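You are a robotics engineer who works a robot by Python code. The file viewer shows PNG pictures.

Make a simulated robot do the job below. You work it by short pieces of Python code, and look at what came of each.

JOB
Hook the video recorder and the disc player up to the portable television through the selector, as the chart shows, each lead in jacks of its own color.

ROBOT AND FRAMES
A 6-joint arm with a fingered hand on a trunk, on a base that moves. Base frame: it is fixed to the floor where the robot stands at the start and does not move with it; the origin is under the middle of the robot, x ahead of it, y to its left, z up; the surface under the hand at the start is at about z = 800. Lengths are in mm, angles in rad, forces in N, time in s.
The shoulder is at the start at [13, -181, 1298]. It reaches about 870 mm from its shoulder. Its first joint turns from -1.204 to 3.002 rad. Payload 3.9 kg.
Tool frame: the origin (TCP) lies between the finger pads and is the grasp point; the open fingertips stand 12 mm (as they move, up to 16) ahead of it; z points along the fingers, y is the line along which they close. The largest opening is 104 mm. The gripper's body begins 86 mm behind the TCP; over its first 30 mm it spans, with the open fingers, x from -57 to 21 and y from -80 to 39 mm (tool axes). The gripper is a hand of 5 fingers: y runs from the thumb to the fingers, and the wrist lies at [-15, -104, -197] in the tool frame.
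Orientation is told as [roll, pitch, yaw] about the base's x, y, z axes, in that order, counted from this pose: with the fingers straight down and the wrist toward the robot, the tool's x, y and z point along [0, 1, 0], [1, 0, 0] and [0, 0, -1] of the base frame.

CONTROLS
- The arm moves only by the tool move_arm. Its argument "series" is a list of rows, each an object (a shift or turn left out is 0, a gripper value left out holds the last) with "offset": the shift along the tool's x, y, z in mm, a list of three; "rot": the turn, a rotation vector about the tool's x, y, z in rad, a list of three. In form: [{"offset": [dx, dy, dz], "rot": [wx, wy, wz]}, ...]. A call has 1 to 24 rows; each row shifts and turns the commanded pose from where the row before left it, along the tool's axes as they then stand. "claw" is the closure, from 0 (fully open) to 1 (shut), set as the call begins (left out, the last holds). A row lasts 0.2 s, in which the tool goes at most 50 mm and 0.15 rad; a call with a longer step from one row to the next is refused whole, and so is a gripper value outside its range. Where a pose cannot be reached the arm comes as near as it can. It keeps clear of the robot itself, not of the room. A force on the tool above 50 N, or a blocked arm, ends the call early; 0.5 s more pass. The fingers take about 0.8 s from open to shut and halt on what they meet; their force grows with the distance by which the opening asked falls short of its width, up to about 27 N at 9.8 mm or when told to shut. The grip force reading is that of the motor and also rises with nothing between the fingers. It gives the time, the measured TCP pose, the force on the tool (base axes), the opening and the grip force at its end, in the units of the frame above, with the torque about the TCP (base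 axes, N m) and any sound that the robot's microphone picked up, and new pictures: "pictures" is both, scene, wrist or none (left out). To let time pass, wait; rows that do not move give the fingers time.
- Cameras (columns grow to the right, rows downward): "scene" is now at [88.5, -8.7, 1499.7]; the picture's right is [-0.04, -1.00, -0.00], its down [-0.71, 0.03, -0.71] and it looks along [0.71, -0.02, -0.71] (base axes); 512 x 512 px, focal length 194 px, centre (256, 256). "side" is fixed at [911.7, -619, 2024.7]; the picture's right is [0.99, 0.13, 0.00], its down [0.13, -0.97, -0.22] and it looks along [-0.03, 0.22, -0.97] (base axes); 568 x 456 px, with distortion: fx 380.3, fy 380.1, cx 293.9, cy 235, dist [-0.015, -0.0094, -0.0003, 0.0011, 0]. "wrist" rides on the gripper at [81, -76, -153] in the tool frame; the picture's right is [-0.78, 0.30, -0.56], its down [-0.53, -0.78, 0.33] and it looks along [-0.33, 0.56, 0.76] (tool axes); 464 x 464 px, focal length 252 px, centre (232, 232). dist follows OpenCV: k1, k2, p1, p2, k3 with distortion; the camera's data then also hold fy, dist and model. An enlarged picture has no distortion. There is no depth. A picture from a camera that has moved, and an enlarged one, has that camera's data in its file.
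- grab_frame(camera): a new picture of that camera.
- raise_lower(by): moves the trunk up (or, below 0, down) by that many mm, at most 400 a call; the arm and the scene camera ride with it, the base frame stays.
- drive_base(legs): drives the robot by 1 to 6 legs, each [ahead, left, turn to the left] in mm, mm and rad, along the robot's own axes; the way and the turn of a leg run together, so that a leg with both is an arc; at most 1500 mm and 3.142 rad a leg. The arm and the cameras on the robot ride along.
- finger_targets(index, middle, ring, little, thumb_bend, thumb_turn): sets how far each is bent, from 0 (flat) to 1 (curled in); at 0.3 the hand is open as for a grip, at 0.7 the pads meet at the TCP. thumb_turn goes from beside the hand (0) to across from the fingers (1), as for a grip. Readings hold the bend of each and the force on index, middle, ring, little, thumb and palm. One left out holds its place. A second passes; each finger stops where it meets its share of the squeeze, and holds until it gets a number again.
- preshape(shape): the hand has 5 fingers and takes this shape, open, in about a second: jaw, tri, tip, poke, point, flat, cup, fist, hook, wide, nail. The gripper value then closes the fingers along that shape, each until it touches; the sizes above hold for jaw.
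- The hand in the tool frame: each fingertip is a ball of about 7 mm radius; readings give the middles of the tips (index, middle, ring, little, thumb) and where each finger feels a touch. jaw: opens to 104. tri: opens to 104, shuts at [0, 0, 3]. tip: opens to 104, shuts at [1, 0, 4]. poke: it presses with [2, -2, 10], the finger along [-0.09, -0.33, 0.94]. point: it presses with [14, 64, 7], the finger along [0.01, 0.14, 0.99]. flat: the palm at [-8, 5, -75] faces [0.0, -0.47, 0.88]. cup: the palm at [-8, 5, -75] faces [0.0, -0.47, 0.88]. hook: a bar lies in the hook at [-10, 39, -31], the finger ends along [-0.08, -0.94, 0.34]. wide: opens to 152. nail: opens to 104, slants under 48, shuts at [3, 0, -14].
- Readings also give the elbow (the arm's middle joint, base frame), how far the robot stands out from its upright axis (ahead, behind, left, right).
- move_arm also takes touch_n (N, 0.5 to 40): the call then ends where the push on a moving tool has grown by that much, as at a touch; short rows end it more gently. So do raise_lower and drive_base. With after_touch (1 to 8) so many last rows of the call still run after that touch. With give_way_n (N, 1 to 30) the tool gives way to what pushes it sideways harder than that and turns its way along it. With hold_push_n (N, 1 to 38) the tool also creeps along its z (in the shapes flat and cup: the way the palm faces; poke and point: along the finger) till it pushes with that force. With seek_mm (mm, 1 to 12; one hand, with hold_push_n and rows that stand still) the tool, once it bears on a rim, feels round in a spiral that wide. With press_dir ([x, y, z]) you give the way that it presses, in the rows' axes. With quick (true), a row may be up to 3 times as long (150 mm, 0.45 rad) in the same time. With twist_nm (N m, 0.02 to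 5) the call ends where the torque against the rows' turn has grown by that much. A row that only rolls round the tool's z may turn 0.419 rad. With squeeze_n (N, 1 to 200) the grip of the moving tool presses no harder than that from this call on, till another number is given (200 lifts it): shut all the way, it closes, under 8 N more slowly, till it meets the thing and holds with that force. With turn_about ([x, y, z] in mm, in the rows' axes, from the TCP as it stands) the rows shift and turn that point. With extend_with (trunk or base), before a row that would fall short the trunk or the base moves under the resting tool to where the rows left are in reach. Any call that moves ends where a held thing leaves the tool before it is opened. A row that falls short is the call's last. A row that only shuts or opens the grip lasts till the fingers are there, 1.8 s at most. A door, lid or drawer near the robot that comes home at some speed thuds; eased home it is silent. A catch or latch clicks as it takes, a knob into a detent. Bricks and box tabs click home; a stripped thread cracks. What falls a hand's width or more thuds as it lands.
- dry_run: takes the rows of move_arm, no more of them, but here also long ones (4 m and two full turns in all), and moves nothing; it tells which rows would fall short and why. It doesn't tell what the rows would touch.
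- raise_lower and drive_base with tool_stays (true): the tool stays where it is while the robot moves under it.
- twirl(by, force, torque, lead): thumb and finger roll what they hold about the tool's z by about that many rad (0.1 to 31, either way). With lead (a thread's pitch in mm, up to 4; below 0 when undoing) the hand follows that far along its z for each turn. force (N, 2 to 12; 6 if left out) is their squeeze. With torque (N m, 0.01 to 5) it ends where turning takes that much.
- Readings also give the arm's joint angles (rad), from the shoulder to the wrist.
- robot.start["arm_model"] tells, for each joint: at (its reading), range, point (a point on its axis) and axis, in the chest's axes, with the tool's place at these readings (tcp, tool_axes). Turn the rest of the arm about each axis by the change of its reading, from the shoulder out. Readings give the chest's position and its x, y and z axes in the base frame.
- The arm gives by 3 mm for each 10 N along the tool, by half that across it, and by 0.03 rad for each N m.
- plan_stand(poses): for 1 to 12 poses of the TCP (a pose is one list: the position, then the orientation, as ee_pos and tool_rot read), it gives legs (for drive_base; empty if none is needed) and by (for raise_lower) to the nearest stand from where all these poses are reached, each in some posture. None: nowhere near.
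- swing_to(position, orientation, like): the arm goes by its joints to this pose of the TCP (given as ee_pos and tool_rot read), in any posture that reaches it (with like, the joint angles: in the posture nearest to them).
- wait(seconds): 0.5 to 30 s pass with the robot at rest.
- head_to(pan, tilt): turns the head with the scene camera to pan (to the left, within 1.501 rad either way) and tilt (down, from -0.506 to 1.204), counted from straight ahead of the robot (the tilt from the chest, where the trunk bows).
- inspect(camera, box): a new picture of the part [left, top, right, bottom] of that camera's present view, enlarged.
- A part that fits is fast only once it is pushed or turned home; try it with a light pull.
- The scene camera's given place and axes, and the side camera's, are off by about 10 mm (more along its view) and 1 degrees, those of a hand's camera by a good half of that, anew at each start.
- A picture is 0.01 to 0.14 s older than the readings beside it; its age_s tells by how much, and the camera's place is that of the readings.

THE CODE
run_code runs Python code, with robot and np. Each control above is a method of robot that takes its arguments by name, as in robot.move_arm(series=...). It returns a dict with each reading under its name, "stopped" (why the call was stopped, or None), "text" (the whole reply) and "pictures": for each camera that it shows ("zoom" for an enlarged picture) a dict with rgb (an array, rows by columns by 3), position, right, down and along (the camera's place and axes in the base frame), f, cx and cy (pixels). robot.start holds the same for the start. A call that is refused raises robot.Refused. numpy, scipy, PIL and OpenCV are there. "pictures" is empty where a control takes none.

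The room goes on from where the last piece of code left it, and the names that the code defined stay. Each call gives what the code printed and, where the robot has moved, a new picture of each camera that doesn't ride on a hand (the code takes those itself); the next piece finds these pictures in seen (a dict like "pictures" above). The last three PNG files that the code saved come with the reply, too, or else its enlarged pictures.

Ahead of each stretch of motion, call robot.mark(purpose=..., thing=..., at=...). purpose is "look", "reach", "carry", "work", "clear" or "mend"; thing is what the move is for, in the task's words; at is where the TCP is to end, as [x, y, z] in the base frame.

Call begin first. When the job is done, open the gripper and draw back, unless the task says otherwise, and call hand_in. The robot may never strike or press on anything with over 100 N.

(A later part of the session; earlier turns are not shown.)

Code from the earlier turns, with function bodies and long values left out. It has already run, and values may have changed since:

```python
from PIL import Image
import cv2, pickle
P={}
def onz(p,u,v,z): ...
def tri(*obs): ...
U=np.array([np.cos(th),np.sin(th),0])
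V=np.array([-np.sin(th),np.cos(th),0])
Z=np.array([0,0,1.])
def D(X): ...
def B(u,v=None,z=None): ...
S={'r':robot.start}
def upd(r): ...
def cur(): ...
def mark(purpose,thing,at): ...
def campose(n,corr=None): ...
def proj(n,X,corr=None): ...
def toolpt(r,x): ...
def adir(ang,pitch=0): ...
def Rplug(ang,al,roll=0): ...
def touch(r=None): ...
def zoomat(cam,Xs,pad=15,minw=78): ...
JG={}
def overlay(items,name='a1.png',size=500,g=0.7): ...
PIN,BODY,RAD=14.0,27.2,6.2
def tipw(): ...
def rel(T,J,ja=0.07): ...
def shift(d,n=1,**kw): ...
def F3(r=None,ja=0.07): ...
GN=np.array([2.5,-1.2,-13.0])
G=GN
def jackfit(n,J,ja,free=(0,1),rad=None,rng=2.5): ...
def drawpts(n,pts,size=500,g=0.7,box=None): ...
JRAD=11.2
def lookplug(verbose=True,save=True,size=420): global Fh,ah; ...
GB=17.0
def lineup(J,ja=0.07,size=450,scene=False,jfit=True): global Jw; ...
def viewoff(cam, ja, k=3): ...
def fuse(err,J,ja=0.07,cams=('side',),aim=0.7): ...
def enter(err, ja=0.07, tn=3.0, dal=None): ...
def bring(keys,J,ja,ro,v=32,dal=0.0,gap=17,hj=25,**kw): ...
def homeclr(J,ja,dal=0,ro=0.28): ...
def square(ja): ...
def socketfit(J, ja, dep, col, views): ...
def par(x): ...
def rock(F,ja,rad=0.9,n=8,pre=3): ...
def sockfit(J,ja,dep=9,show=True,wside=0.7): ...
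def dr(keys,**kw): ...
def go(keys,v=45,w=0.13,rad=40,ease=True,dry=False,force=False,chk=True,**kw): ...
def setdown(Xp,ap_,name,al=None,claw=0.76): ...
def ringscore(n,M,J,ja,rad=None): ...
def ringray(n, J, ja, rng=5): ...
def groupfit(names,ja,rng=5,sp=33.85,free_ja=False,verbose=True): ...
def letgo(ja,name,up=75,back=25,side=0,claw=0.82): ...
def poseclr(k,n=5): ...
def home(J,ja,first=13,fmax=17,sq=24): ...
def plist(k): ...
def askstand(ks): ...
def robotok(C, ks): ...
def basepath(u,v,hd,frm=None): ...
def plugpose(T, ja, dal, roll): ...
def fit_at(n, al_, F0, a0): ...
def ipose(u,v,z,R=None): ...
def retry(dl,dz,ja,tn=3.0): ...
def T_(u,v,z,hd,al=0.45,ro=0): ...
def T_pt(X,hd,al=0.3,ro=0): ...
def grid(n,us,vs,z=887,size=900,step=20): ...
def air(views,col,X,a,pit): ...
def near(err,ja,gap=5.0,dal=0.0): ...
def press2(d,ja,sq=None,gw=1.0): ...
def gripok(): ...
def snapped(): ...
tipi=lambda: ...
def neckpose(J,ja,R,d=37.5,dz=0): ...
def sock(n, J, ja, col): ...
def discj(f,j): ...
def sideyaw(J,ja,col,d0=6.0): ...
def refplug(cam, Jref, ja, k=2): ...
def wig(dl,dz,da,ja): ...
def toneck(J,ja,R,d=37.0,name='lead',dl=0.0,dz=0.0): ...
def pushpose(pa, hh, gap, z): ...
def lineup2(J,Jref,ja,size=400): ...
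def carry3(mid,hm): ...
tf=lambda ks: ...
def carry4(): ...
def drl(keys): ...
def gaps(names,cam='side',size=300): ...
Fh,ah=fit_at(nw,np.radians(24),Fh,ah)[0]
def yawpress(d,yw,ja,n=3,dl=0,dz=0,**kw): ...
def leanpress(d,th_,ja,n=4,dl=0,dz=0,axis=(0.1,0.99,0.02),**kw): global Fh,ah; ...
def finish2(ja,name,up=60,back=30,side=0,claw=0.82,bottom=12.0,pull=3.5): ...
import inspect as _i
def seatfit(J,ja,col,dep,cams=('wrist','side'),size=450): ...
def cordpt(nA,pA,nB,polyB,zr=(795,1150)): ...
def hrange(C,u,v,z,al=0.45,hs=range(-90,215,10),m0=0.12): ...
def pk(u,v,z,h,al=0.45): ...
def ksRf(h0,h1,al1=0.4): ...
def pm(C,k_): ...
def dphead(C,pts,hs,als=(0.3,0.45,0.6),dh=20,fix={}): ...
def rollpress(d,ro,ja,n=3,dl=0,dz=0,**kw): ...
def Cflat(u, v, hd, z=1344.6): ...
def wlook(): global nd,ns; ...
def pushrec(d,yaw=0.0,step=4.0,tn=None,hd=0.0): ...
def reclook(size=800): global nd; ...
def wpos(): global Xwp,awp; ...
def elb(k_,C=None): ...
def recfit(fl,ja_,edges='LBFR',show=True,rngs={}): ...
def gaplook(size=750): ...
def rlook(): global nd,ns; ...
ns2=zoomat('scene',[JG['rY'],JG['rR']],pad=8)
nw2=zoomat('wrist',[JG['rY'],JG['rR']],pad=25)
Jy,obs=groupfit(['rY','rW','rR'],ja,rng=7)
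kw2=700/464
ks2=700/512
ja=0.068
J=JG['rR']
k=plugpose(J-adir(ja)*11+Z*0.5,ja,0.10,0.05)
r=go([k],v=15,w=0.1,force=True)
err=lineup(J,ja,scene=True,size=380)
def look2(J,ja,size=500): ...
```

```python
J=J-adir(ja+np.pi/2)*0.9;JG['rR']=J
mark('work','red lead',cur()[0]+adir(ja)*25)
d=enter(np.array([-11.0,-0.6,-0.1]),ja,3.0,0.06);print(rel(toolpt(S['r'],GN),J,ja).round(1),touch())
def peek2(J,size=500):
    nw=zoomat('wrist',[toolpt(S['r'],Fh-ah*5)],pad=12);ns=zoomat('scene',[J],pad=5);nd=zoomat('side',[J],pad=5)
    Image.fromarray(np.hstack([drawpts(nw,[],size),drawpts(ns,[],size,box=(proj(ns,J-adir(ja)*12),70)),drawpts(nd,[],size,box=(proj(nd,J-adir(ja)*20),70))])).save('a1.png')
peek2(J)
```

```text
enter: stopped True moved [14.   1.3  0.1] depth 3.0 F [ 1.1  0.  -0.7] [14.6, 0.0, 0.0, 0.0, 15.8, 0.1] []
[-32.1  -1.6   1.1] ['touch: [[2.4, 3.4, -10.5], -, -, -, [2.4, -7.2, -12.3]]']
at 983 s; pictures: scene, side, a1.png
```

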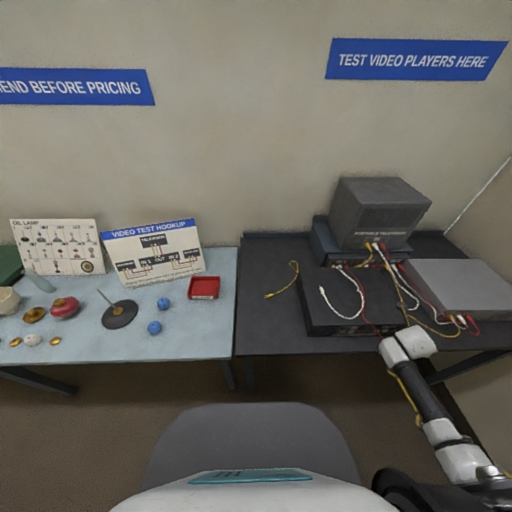

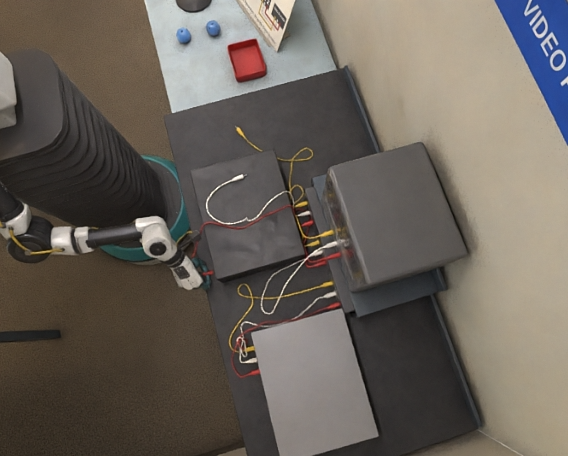

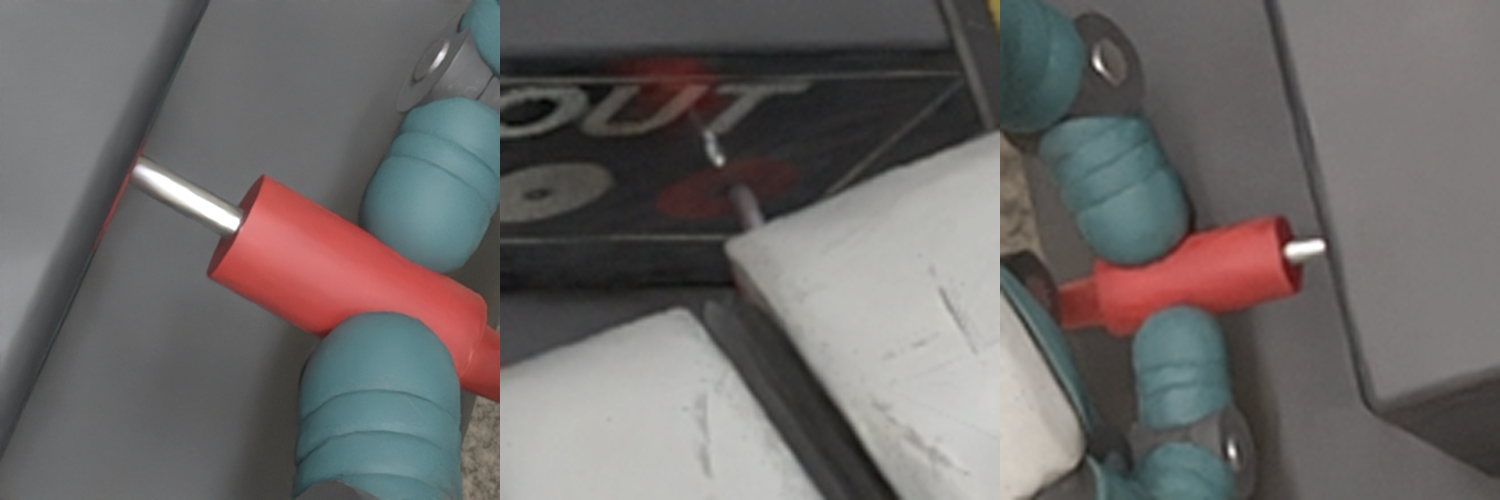

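```python
r=leanpress(5.5,0.0,ja,n=4,dl=0.0,dz=2.0);print(rel(toolpt(S['r'],GN),J,ja).round(1),touch());peek2(J)
```

```text
leanpress moved [ 1.5 -0.4  1.6] F [-7.   0.8 -1.1] [19.1, 0.0, 0.0, 0.1, 20.6, 0.1] [0.05, -0.1, 0.0] []
[-30.6  -2.    2.7] ['touch: [[1.1, 4.5, -9.9], -, -, -, [2.2, -6.6, -12.1]]']
at 984 s; pictures: scene, side, a1.png
```

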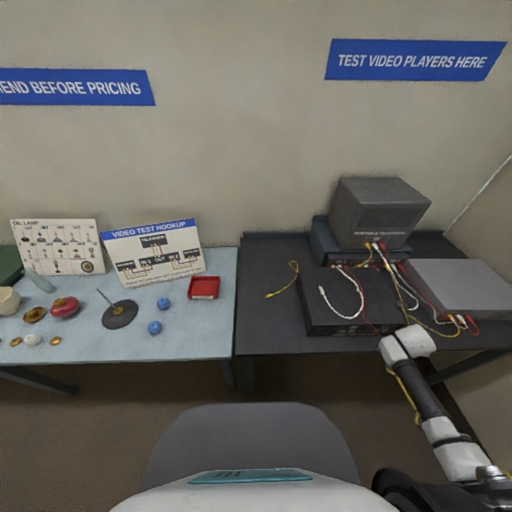

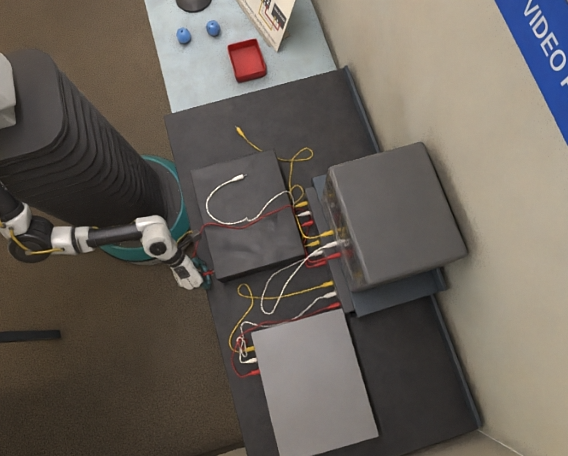

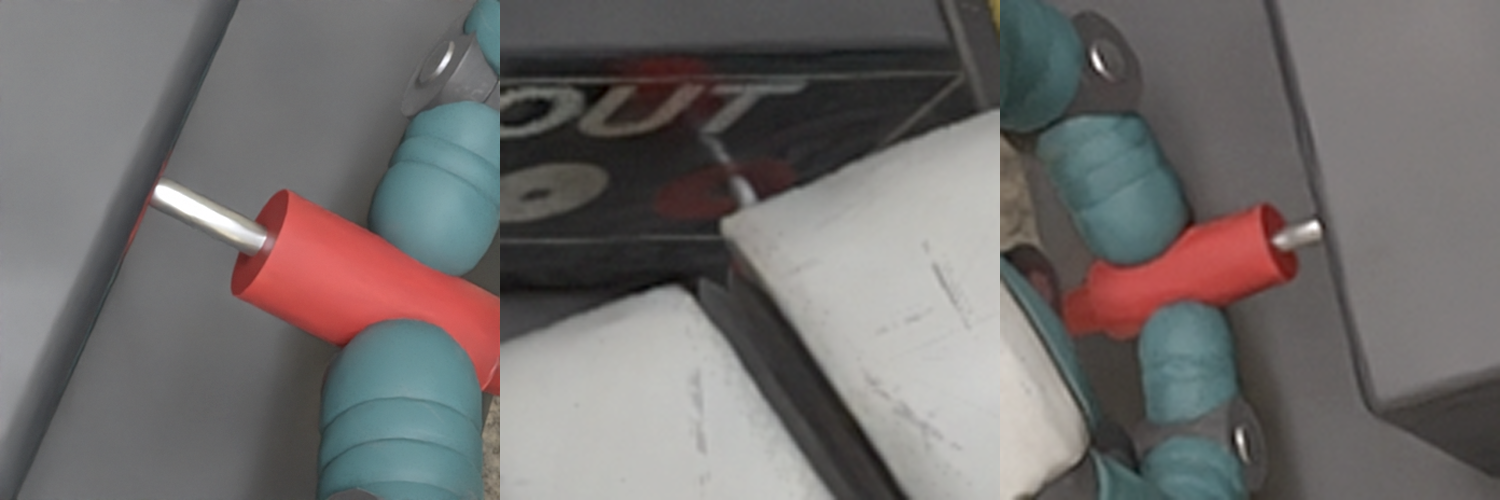

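```python
mark('mend','red lead',cur()[0]-adir(ja)*12)
r=shift(-adir(ja)*14,3);print(F3(ja=ja),r['finger forces'],touch())
def fit3(col,size=450,cams=('wrist','side','scene')):
    p,R=cur();F0=p+R@Fh;a0=R@ah;vs=[zoomat(c,[F0-a0*3],pad=20 if c=='wrist' else 5) for c in cams]
    X,a_,pit,s,F,ax=air(vs,col,F0-GB*a0,np.arctan2(a0@V,a0@U),np.arcsin(a0[2]))
    print('fit tip',rel(F+ax*PIN,J,ja).round(1),'axis',rel(ax,0,ja).round(3),'score',round(s),'| in tool',(R.T@(F-p)-GN).round(1),'al %.1f'%np.degrees(np.arctan2(*(R.T@ax)[[2,0]])))
    overlay([(n,[(F,ax)],[]) for n in vs],size=size);return F,ax
nw=lookplug(save=False);print('model tip',rel(tipw(),J,ja).round(1),rel(cur()[1]@ah,0,ja).round(3))
F_,ax_=fit3('r')
```

```text
[0.2 0.1 0.7] [8.5, 0.0, 0.0, 0.0, 8.5, 0.0] ['touch: [[6.1, 3.6, -11.0], -, -, -, [4.3, -7.0, -12.7]]']
held [21.3]: ahead 17.7 off [-0.5 -0.9  3.5] al 9.1 yaw 2.0
model tip [-9.7 -1.5  5.9] [ 0.99 -0.03  0.16]
fit tip [-10.8  -1.    8.1] axis [ 0.97 -0.02  0.22] score 276 | in tool [16.5 -0.8  4.7] al 5.5
at 985 s; pictures: scene, side, a1.png
```

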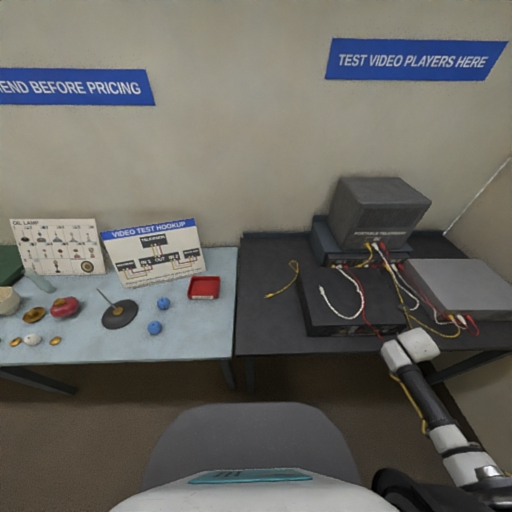

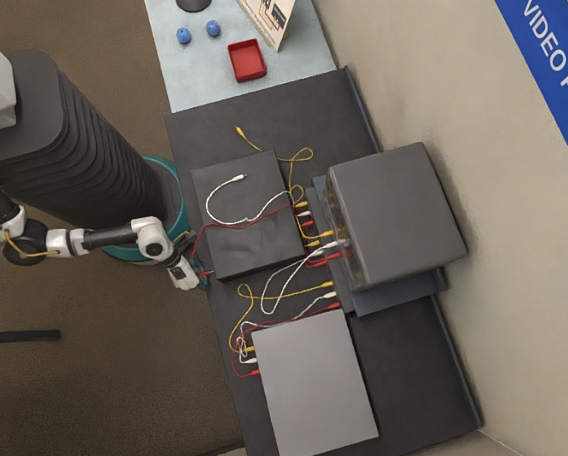

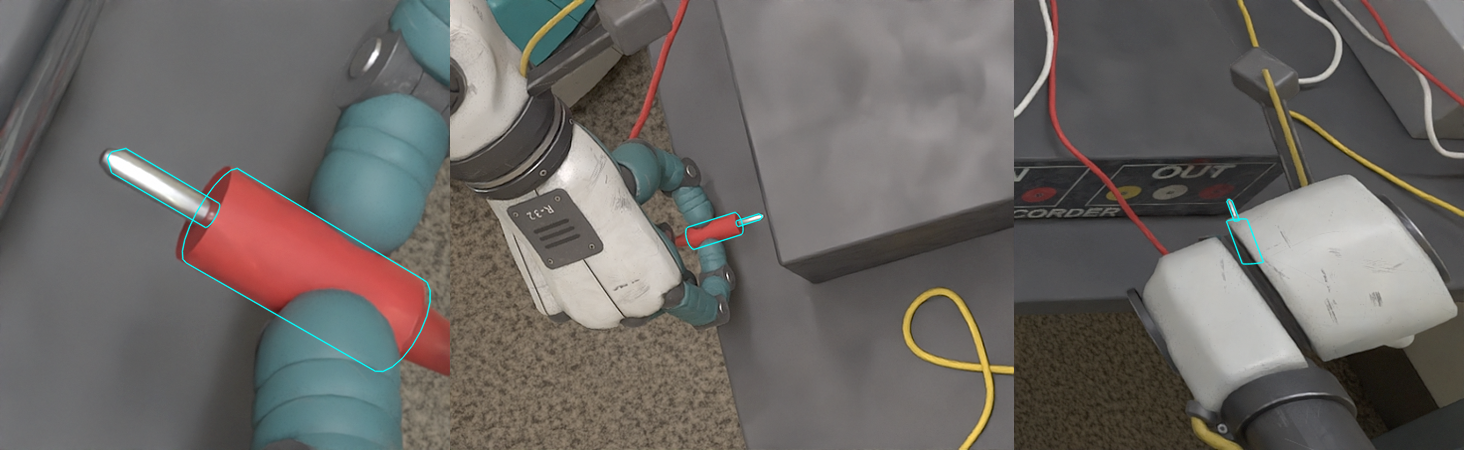

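```python
ws=[k_ for k_ in P if k_.startswith('w')][-14:]
for k_ in ws:
    o_=campose(k_)[0];print(k_,round(P[k_]['f']),rel(o_,J,ja).round(1),proj(k_,J).round())
F_,ax_=fit3('r',cams=('wrist','side'),size=600);n_,m,vals,_=viewoff('side',ja);print(vals[:,0].round(2),n_.round(2))
```

```text
w1665 252 [-37.7  58.8 159.6] [135. 225.]
w1669 774 [-37.7  58.8 159.6] [344.  88.]
w1671 1499 [-37.7  58.8 159.6] [ 666. -347.]
w1673 1499 [-37.7  58.8 159.6] [428. -14.]
w1675 1499 [-37.7  58.8 159.6] [232. 254.]
w1677 1499 [-15.7  64.7 156.6] [-16. 113.]
w1679 1499 [-15.7  64.7 156.6] [187. 208.]
w1684 252 [-15.7  64.7 156.6] [185. 254.]
w1698 1499 [-15.7  64.7 156.6] [-10. 125.]
w1700 1499 [-15.7  64.7 156.6] [187. 208.]
w1710 1499 [  2.2  64.9 157.1] [110. 165.]
w1716 1499 [  2.7  64.1 158.5] [116. 178.]
w1722 1499 [ -8.3  64.7 161.6] [ 28. 142.]
w1724 1499 [ -8.3  64.7 161.6] [ 11. 154.]
fit tip [-10.   -1.    7.3] axis [ 0.98 -0.02  0.17] score 717 | in tool [17.1 -0.8  5.1] al 8.2
[-0.54 -0.56 -0.43] [ 0.   -0.98 -0.18]
at 985 s; pictures: a1.png
```

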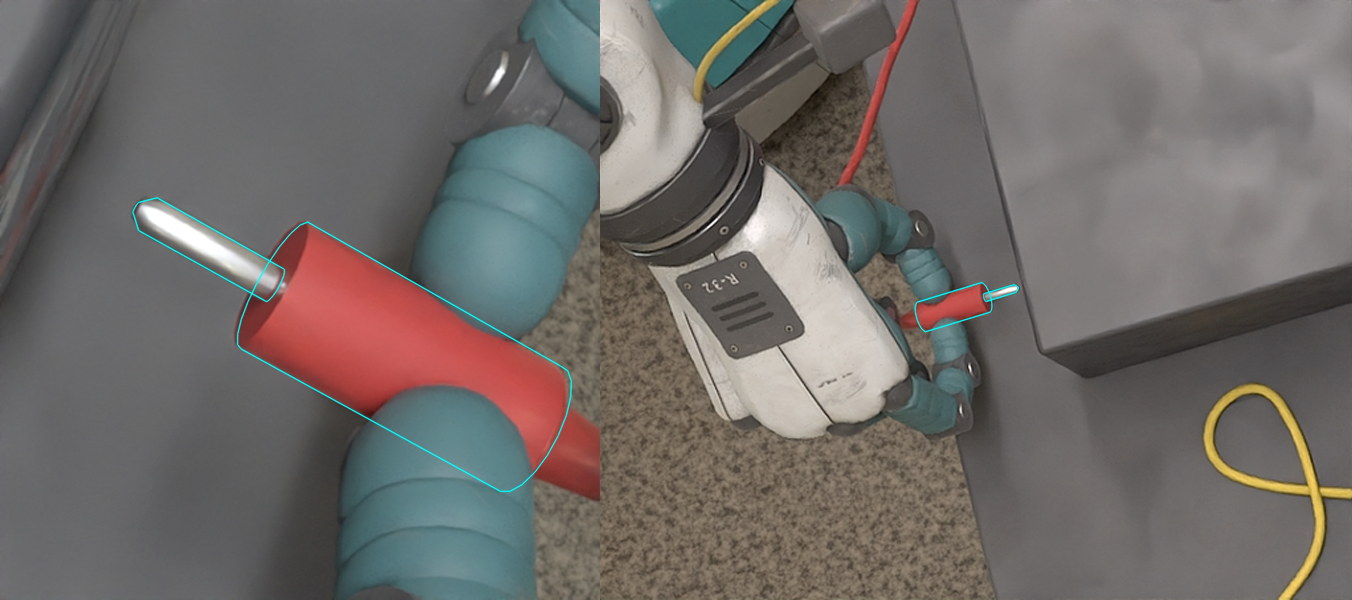

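```python
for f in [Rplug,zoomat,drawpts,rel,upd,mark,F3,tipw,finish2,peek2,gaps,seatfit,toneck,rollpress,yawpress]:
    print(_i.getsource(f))
p,R=cur();print(D(p),rel(tipw(),J,ja),rel(R@ah,0,ja),Fh,ah,G,GN,PIN,JRAD)
n1=zoomat('wrist',[J,tipw()],pad=15);n2=zoomat('scene',[J],pad=5);n3=zoomat('side',[J],pad=5)
Image.fromarray(np.hstack([cv2.resize(n['rgb'],(600,600)) for n in (n1,n2,n3)])).save('a1.png')
```

```text
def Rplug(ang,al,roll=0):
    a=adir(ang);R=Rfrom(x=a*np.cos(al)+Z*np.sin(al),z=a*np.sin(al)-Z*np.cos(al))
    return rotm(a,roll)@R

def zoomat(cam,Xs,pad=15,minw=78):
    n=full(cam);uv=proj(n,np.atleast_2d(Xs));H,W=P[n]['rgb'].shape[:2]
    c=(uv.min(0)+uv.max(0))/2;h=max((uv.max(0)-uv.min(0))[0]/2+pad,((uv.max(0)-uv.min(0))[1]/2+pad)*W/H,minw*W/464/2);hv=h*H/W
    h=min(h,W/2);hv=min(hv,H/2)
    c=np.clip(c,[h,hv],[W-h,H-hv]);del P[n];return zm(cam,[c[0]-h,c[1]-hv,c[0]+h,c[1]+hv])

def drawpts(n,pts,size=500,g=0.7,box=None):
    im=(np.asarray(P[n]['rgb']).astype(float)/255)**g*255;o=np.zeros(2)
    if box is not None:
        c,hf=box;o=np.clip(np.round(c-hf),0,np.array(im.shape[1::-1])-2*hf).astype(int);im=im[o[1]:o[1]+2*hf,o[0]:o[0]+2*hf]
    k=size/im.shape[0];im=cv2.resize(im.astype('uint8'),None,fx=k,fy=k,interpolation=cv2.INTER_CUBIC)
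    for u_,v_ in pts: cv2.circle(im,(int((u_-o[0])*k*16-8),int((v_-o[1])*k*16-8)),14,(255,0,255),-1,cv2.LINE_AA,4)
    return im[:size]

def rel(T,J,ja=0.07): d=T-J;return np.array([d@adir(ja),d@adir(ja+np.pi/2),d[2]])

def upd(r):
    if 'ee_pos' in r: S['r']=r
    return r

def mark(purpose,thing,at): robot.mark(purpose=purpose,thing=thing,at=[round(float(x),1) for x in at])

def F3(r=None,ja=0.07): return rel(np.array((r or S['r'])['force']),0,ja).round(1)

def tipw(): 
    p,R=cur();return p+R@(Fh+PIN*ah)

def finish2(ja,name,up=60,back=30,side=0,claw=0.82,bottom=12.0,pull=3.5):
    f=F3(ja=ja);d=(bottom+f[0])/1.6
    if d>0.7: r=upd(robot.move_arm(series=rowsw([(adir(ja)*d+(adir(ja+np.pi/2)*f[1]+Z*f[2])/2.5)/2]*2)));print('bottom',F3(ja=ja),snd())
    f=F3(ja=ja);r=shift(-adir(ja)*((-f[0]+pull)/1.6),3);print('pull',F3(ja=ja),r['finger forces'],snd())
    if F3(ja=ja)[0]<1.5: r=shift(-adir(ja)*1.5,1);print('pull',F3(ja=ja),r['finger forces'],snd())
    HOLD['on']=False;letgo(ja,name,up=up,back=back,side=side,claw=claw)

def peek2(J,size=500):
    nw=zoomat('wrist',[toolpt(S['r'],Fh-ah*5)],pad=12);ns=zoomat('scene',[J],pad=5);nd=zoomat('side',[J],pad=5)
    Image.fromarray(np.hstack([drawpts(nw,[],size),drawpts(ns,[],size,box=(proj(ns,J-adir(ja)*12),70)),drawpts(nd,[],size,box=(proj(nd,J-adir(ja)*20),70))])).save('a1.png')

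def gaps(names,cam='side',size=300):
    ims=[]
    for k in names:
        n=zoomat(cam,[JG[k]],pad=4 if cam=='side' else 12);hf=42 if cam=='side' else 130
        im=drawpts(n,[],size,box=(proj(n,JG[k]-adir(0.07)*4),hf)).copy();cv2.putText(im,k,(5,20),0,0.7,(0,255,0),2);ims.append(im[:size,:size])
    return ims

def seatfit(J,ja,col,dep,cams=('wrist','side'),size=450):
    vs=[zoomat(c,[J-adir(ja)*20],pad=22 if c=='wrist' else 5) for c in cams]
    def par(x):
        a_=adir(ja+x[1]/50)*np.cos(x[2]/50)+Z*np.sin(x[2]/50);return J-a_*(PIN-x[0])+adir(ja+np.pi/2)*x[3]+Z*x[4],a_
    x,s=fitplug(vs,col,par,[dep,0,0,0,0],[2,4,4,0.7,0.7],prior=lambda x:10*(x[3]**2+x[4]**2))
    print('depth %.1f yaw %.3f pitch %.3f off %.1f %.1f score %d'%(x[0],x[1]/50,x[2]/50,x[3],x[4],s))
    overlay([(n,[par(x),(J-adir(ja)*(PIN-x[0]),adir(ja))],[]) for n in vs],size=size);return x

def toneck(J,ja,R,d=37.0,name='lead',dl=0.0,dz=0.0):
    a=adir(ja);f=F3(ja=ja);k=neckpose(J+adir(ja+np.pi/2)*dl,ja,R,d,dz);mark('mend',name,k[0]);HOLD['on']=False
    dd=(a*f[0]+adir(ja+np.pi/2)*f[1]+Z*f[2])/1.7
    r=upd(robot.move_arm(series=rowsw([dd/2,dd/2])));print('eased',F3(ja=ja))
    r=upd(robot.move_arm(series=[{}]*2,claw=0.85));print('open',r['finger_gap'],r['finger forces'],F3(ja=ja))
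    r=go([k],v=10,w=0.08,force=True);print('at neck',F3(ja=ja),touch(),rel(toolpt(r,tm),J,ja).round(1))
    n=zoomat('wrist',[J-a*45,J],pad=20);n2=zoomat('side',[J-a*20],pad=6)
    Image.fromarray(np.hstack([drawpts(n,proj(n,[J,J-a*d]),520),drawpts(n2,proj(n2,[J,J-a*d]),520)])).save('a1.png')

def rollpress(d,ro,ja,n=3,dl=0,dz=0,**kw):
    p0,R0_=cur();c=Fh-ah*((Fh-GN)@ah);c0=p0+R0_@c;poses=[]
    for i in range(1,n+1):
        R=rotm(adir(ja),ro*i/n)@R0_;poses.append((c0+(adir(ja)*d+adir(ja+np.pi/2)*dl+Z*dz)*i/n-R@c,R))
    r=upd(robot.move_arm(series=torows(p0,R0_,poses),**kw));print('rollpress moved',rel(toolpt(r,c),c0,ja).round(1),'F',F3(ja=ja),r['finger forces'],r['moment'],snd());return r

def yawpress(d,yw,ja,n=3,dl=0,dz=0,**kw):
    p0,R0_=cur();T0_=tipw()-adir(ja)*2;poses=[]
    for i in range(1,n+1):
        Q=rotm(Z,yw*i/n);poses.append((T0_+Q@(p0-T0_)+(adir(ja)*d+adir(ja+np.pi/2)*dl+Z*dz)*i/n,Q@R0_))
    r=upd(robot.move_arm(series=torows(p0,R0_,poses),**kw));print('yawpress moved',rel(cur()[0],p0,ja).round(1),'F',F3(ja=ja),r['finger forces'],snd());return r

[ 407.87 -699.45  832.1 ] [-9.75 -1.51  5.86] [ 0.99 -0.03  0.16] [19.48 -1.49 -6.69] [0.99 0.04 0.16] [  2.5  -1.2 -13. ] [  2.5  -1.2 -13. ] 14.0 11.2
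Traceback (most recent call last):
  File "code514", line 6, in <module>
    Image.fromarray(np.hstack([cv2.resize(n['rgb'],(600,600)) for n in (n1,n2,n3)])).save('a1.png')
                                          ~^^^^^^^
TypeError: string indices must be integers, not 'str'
at 985 s; pictures: 2759_zoom.png, 2761_zoom.png, 2763_zoom.png
```

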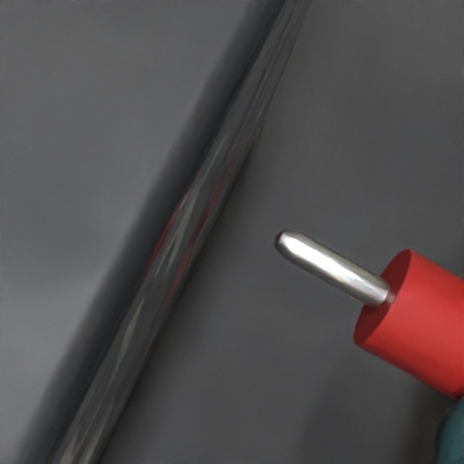

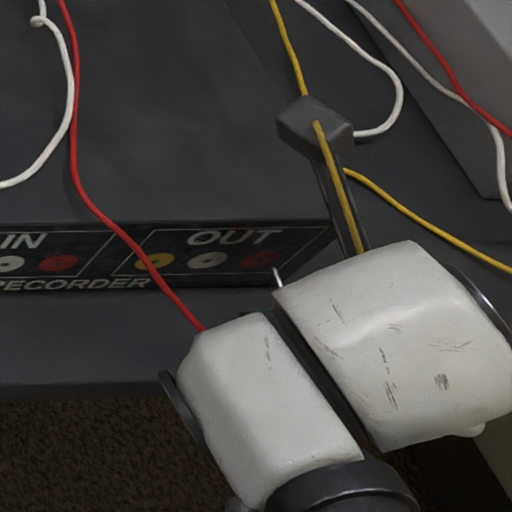

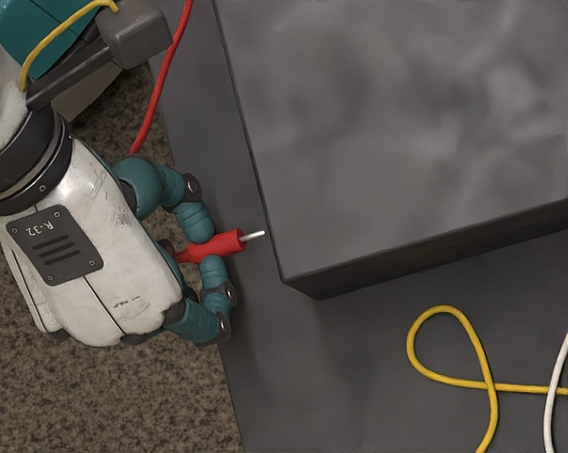

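```python
e=look2(J,ja,size=600)
print([k for k in P.keys()][-40:])
```

```text
held [22.0]: ahead 17.8 off [-0.5 -0.9  3.4] al 9.1 yaw 2.0
model tip [-9.7 -1.5  5.9] axis [ 0.99 -0.03  0.16]
scene: jack shift [ 0.  -3.3 -2.7] across view 1.1 plug shift 0.9 normal [-0.11 -0.81  0.57] -> tip across view 5.5
['w1679', 'd1681', 's1683', 'w1684', 'd1686', 'd1688', 'd1690', 's1692', 's1694', 's1696', 'w1698', 'w1700', 's1702', 's1704', 's1706', 's1708', 'w1710', 's1712', 'd1714', 'w1716', 's1718', 'd1720', 'w1722', 'w1724', 'd1726', 's1728', 'w1730', 'd1732', 'd1734', 'd1736', 'd1738', 'w1740', 's1742', 'd1744', 'w1746', 'w1748', 's1750', 's1752', 's1754', 's1756']
at 985 s; pictures: a1.png
```

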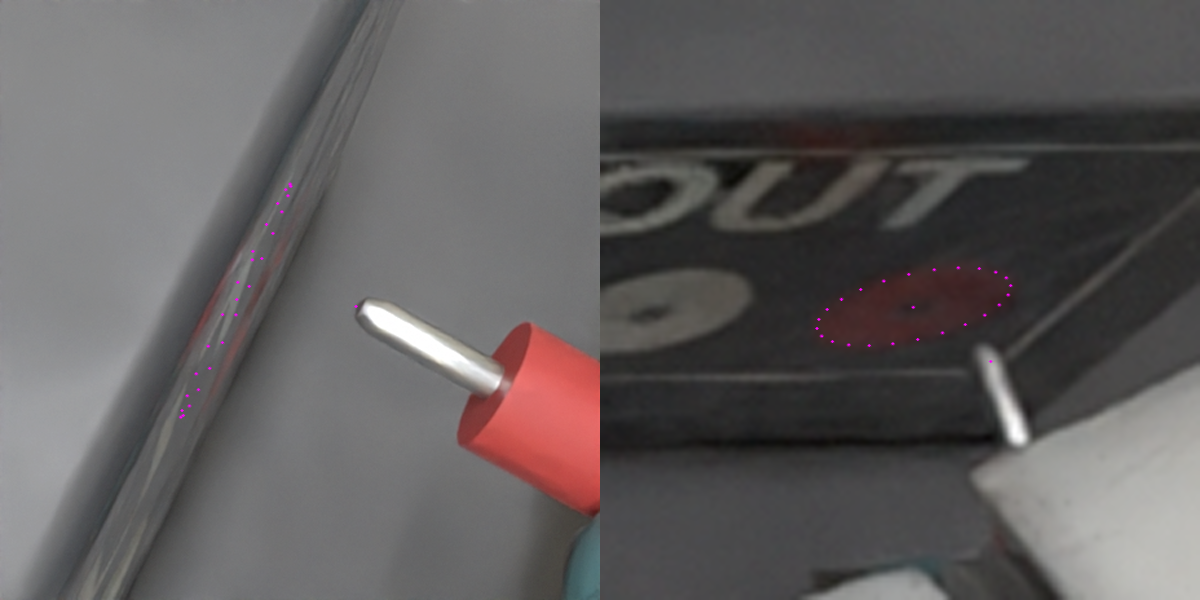

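```python
ims=[]
t=np.linspace(0,2*np.pi,24,endpoint=False)[:,None];ring_=J+JRAD*(np.cos(t)*adir(ja+np.pi/2)+np.sin(t)*Z)
cands=[k for k in P if k.startswith('w') and k[1:].isdigit() and int(k[1:])>1600]
for k in cands:
    o,Rr=campose(k);uv=proj(k,J);H,W=P[k]['rgb'].shape[:2]
    d=(J-o)@Rr
    if d[2]>0 and 0<uv[0]<W and 0<uv[1]<H:
        print(k,rel(o,J,ja).round(0),uv.round(0),round(P[k]['f']))
```

```text
w1665 [-38.  59. 160.] [135. 225.] 252
w1669 [-38.  59. 160.] [344.  88.] 774
w1675 [-38.  59. 160.] [232. 254.] 1499
w1679 [-16.  65. 157.] [187. 208.] 1499
w1684 [-16.  65. 157.] [185. 254.] 252
w1700 [-16.  65. 157.] [187. 208.] 1499
w1710 [  2.  65. 157.] [110. 165.] 1499
w1716 [  3.  64. 159.] [116. 178.] 1499
w1722 [ -8.  65. 162.] [ 28. 142.] 1499
w1724 [ -8.  65. 162.] [ 11. 154.] 1499
w1730 [ -8.  65. 162.] [ 11. 154.] 1499
w1740 [ -8.  65. 162.] [183. 232.] 1499
w1748 [ -8.  65. 162.] [183. 232.] 1499
at 985 s; pictures: none, as the robot has not moved
```

```python
ims=[drawpts(k,proj(k,np.vstack([ring_,J])),600,g=0.6) for k in ('w1669','w1675','w1700')]
Image.fromarray(np.hstack(ims)).save('a1.png')
```

```text
at 985 s; pictures: a1.png
```

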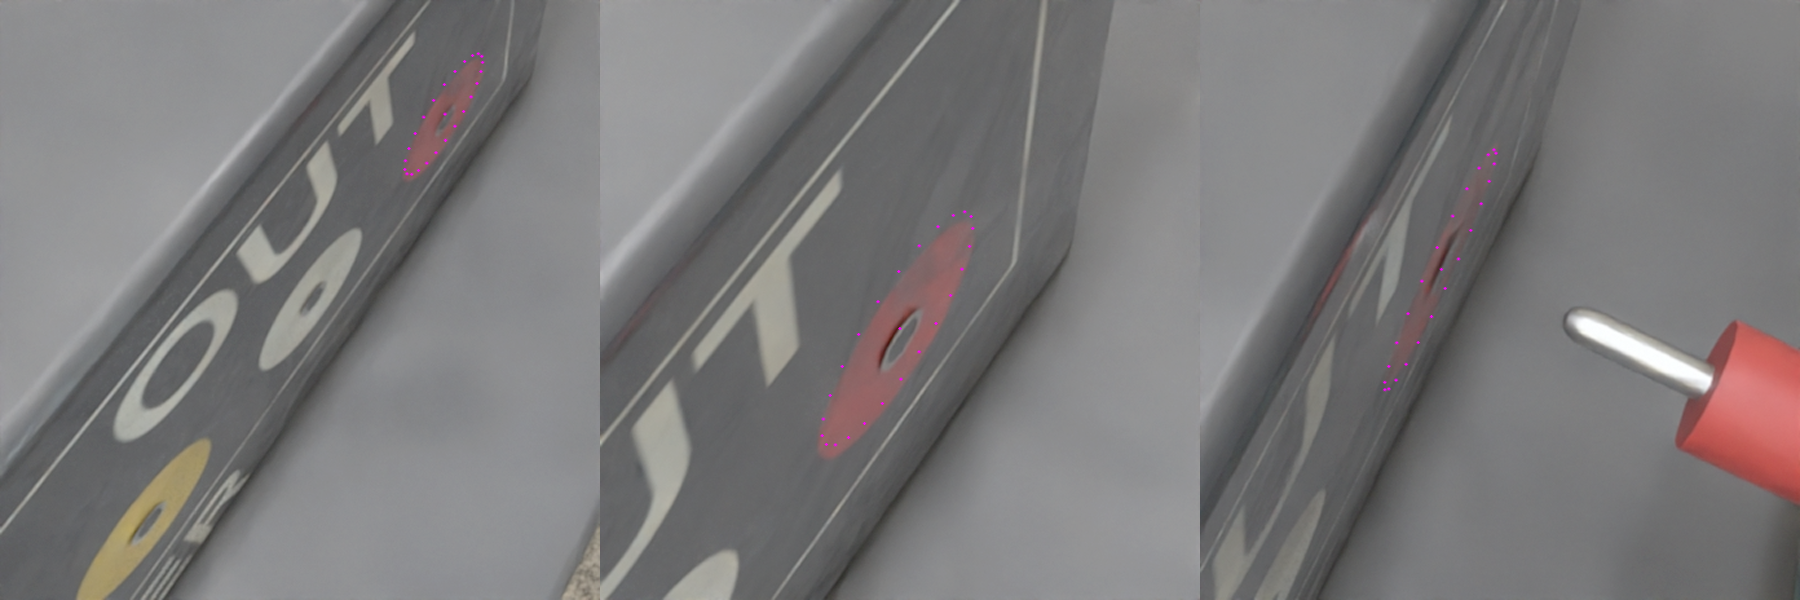

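```python
def sharp(cam,X,pad=5,size=900,hf=45,g=0.6,pts=None):
    n=zoomat(cam,[X],pad=pad);c=proj(n,X);o=np.round(c-hf).astype(int)
    im=(np.asarray(P[n]['rgb']).astype(float)/255)**g*255
    return n,o,cv2.resize(im[o[1]:o[1]+2*hf,o[0]:o[0]+2*hf].astype('uint8'),(size,size),interpolation=cv2.INTER_CUBIC)
ns,o_,im=sharp('scene',J-adir(ja)*6,hf=45)
ns2,o2,im2=sharp('scene',J-adir(ja)*6,hf=45)
p,R=cur()
for X,c in ((J,(0,255,0)),(tipw(),(255,0,255)),(p+R@Fh,(255,0,255))):
    q=(proj(ns,X)-o_)*10;print(q.round(0));cv2.circle(im,tuple(int(x) for x in q),3,c,-1)
Image.fromarray(np.hstack([im,im2])).save('a1.png')
```

```text
[398. 358.]
[553. 466.]
[650. 701.]
at 985 s; pictures: a1.png
```

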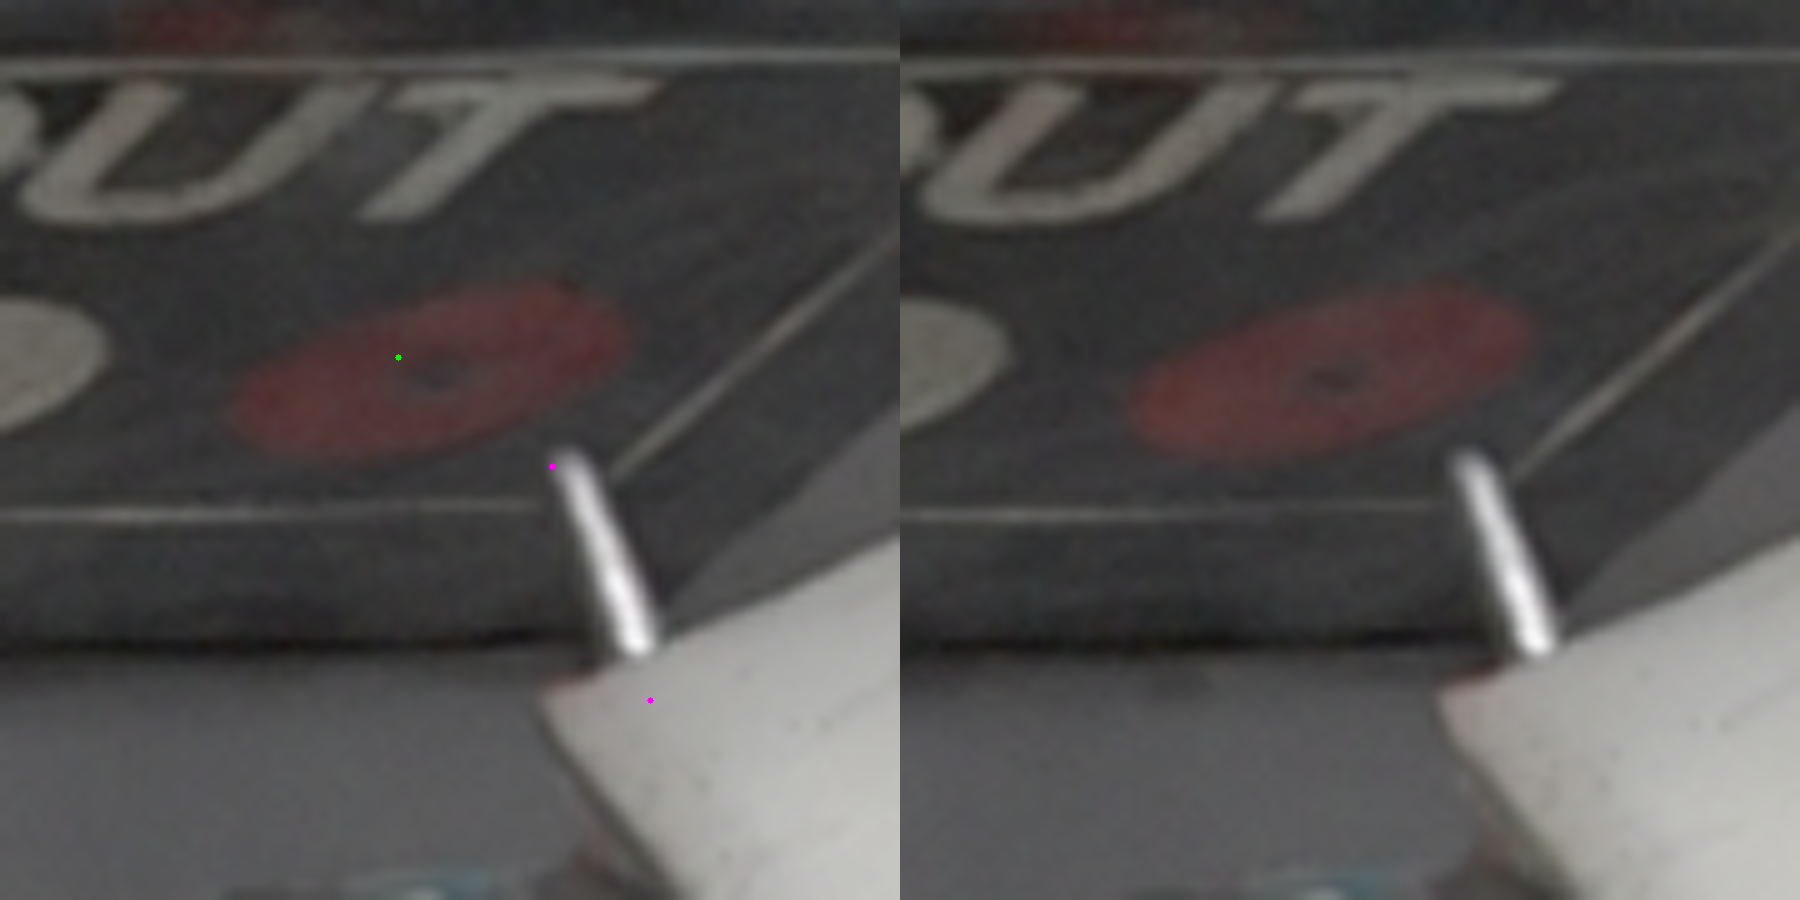

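```python
Aj=np.array([adir(ja),adir(ja+np.pi/2),Z])
def jac(n,X,k=1): return np.array([(proj(n,X+a_)-proj(n,X))*k for a_ in Aj]).T
Js_=jac(ns,J,10);J1=jac('w1675',J,600/464);J2=jac('w1700',J,600/464)
print(Js_.round(1),J1.round(1),J2.round(1),sep='\n')
m1=np.array([899-600,339])-proj('w1675',J)*600/464;m2=np.array([241,260])-proj('w1700',J)*600/464;print(m1,m2)
print('scene only (ahead 0):',np.linalg.solve(Js_[:,1:],[21,28]))
A=np.vstack([Js_/8,J1/5,J2/5]);b=np.r_[np.array([21,28])/8,m1/5,m2/5]
x=np.linalg.lstsq(A,b,rcond=None)[0];print(x.round(2),(A@x-b).round(2),np.sqrt(np.diag(np.linalg.inv(A.T@A))).round(2))
print(S['r']['joints'] if 'joints' in S['r'] else S['r'].keys())
```

```text
[[ -8.4 -15.4   8. ]
 [-15.3   0.4  -7. ]]
[[-10.9  -6.7  -0.1]
 [ -5.8   9.3  -4.8]]
[[-10.7  -4.9   0.9]
 [ -4.6   9.8  -4.5]]
[-0.99 10.46] [-0.47 -9.29]
scene only (ahead 0): [-3.53 -4.21]
[-0.21 -0.9  -1.54] [-2.2  -1.8   1.9  -2.04  1.14  1.68] [0.42 0.75 1.52]
dict_keys(['stopped', 'text', 't', 'ee_pos', 'tool_rot', 'force', 'moment', 'finger_gap', 'finger_force', 'shape', 'bend', 'finger forces', 'fingertips', 'touch', 'joint angles', 'elbow', "joints allow a turn about the tool's z of", 'trunk travel left (down, up)', 'robot x, y, heading', 'stands out', 'chest position', 'chest axes', 'head pan, tilt', 'pictures'])
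at 985 s; pictures: none, as the robot has not moved
```

```python
acc=[]
for i in range(4):
    nw=zoomat('wrist',[J,tipw()],pad=15);acc.append(np.asarray(P[nw]['rgb']).astype(float))
m=np.mean(acc,0);ch=np.clip((m[...,0]-(m[...,1]+m[...,2])/2+3)*9,0,255).astype('uint8')
im=cv2.resize(((m/255)**0.7*255).astype('uint8'),(928,928),interpolation=cv2.INTER_CUBIC);c2=cv2.cvtColor(cv2.resize(ch,(928,928),interpolation=cv2.INTER_CUBIC),cv2.COLOR_GRAY2RGB)
for q in proj(nw,np.vstack([ring_,J,tipw()]))*2:
    cv2.circle(c2,tuple(int(x) for x in q),2,(255,0,255),-1)
print(proj(nw,J)*2,jac(nw,J,2).round(1))
Image.fromarray(np.hstack([im,c2])).save('a1.png')
```

```text
[366.29 463.33] [[-16.1  -7.3   2.1]
 [ -7.2  14.9  -6.3]]
at 985 s; pictures: a1.png
```

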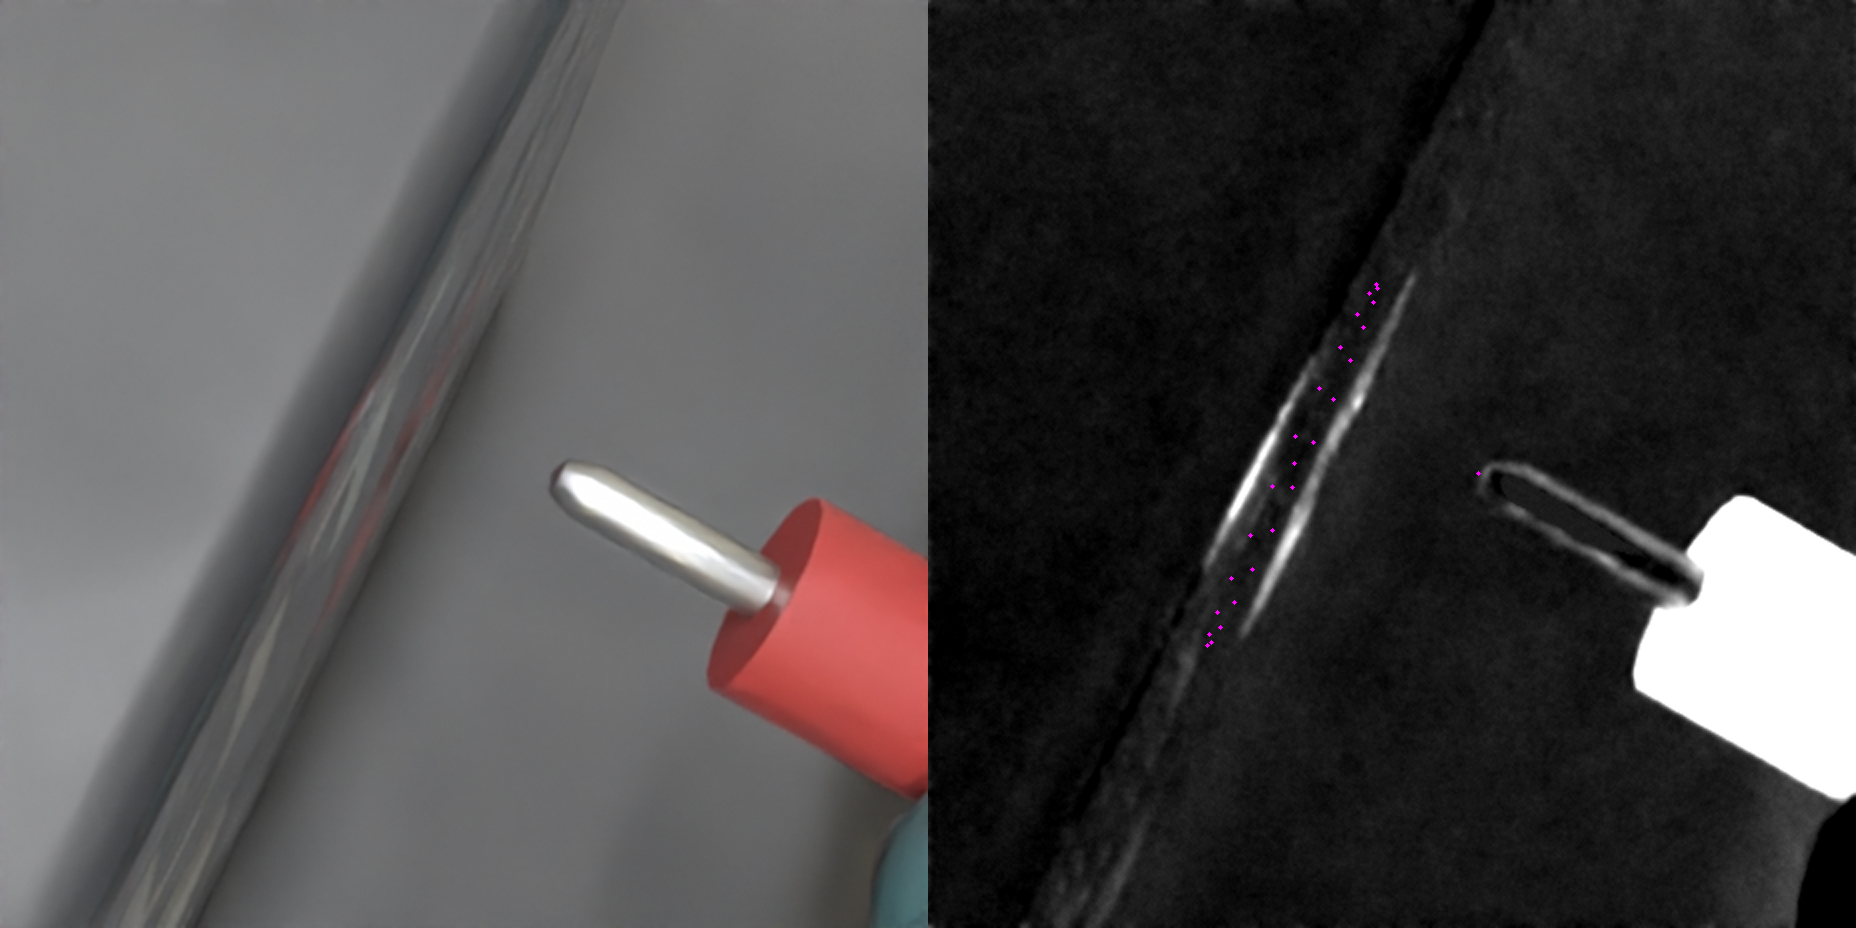

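```python
Jw_=jac(nw,J,2);A=np.vstack([Js_/8,Jw_/5]);b=np.r_[np.array([21,28])/8,np.array([34,-13])/5]
x=np.linalg.lstsq(A,b,rcond=None)[0];print(x.round(2),(A@x-b).round(2))
e=rel(tipw(),J,ja)-x;print(e.round(1))
mark('mend','red lead of the recorder',cur()[0]+adir(ja)*5-Z*7)
r=near(e,ja,gap=3.0,dal=None);print(F3(ja=ja),rel(tipw(),J,ja).round(1))
def scenelook(J,hf=45):
    acc=[]
    for i in range(3):
        ns,o_,im=sharp('scene',J-adir(ja)*6,hf=hf);acc.append(im.astype(float))
    im=np.mean(acc,0).astype('uint8');p,R=cur();k=450/hf
    for X,c in ((J,(0,255,0)),(tipw(),(255,0,255)),(p+R@Fh,(255,0,255))):
        q=(proj(ns,X)-o_)*k;print(q.round(0),end=' ');cv2.circle(im,tuple(int(x) for x in q),3,c,-1)
    print(jac(ns,J,k).round(1).tolist());return im
def wristlook(J,ch=0):
    acc=[]
    for i in range(3):
        nw=zoomat('wrist',[J,tipw()],pad=15);acc.append(np.asarray(P[nw]['rgb']).astype(float))
    m=np.mean(acc,0);im=cv2.resize(((m/255)**0.7*255).astype('uint8'),(900,900),interpolation=cv2.INTER_CUBIC);k=900/464
    ring_=J+JRAD*(np.cos(t)*adir(ja+np.pi/2)+np.sin(t)*Z)
    for q in proj(nw,np.vstack([ring_[::2],J,tipw()]))*k: cv2.circle(im,tuple(int(x) for x in q),2,(255,0,255),-1)
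    print((proj(nw,np.array([J,tipw()]))*k).round(0).tolist(),jac(nw,J,k).round(1).tolist());return im
Image.fromarray(np.hstack([scenelook(J),wristlook(J)])).save('a1.png')
```

```text
[-1.18 -2.17 -1.92] [ 0.9   0.33 -0.61  0.28]
[-8.6  0.7  7.9]
[ 0.  -0.4 -0.4] [-3.  -1.7 -2.9]
[402. 359.] [430. 425.] [524. 655.] [[-8.4, -15.4, 8.0], [-15.3, 0.4, -7.0]]
[[427.0, 441.0], [478.0, 455.0]] [[-16.2, -6.9, 2.9], [-7.3, 15.0, -6.4]]
at 986 s; pictures: scene, side, a1.png
```

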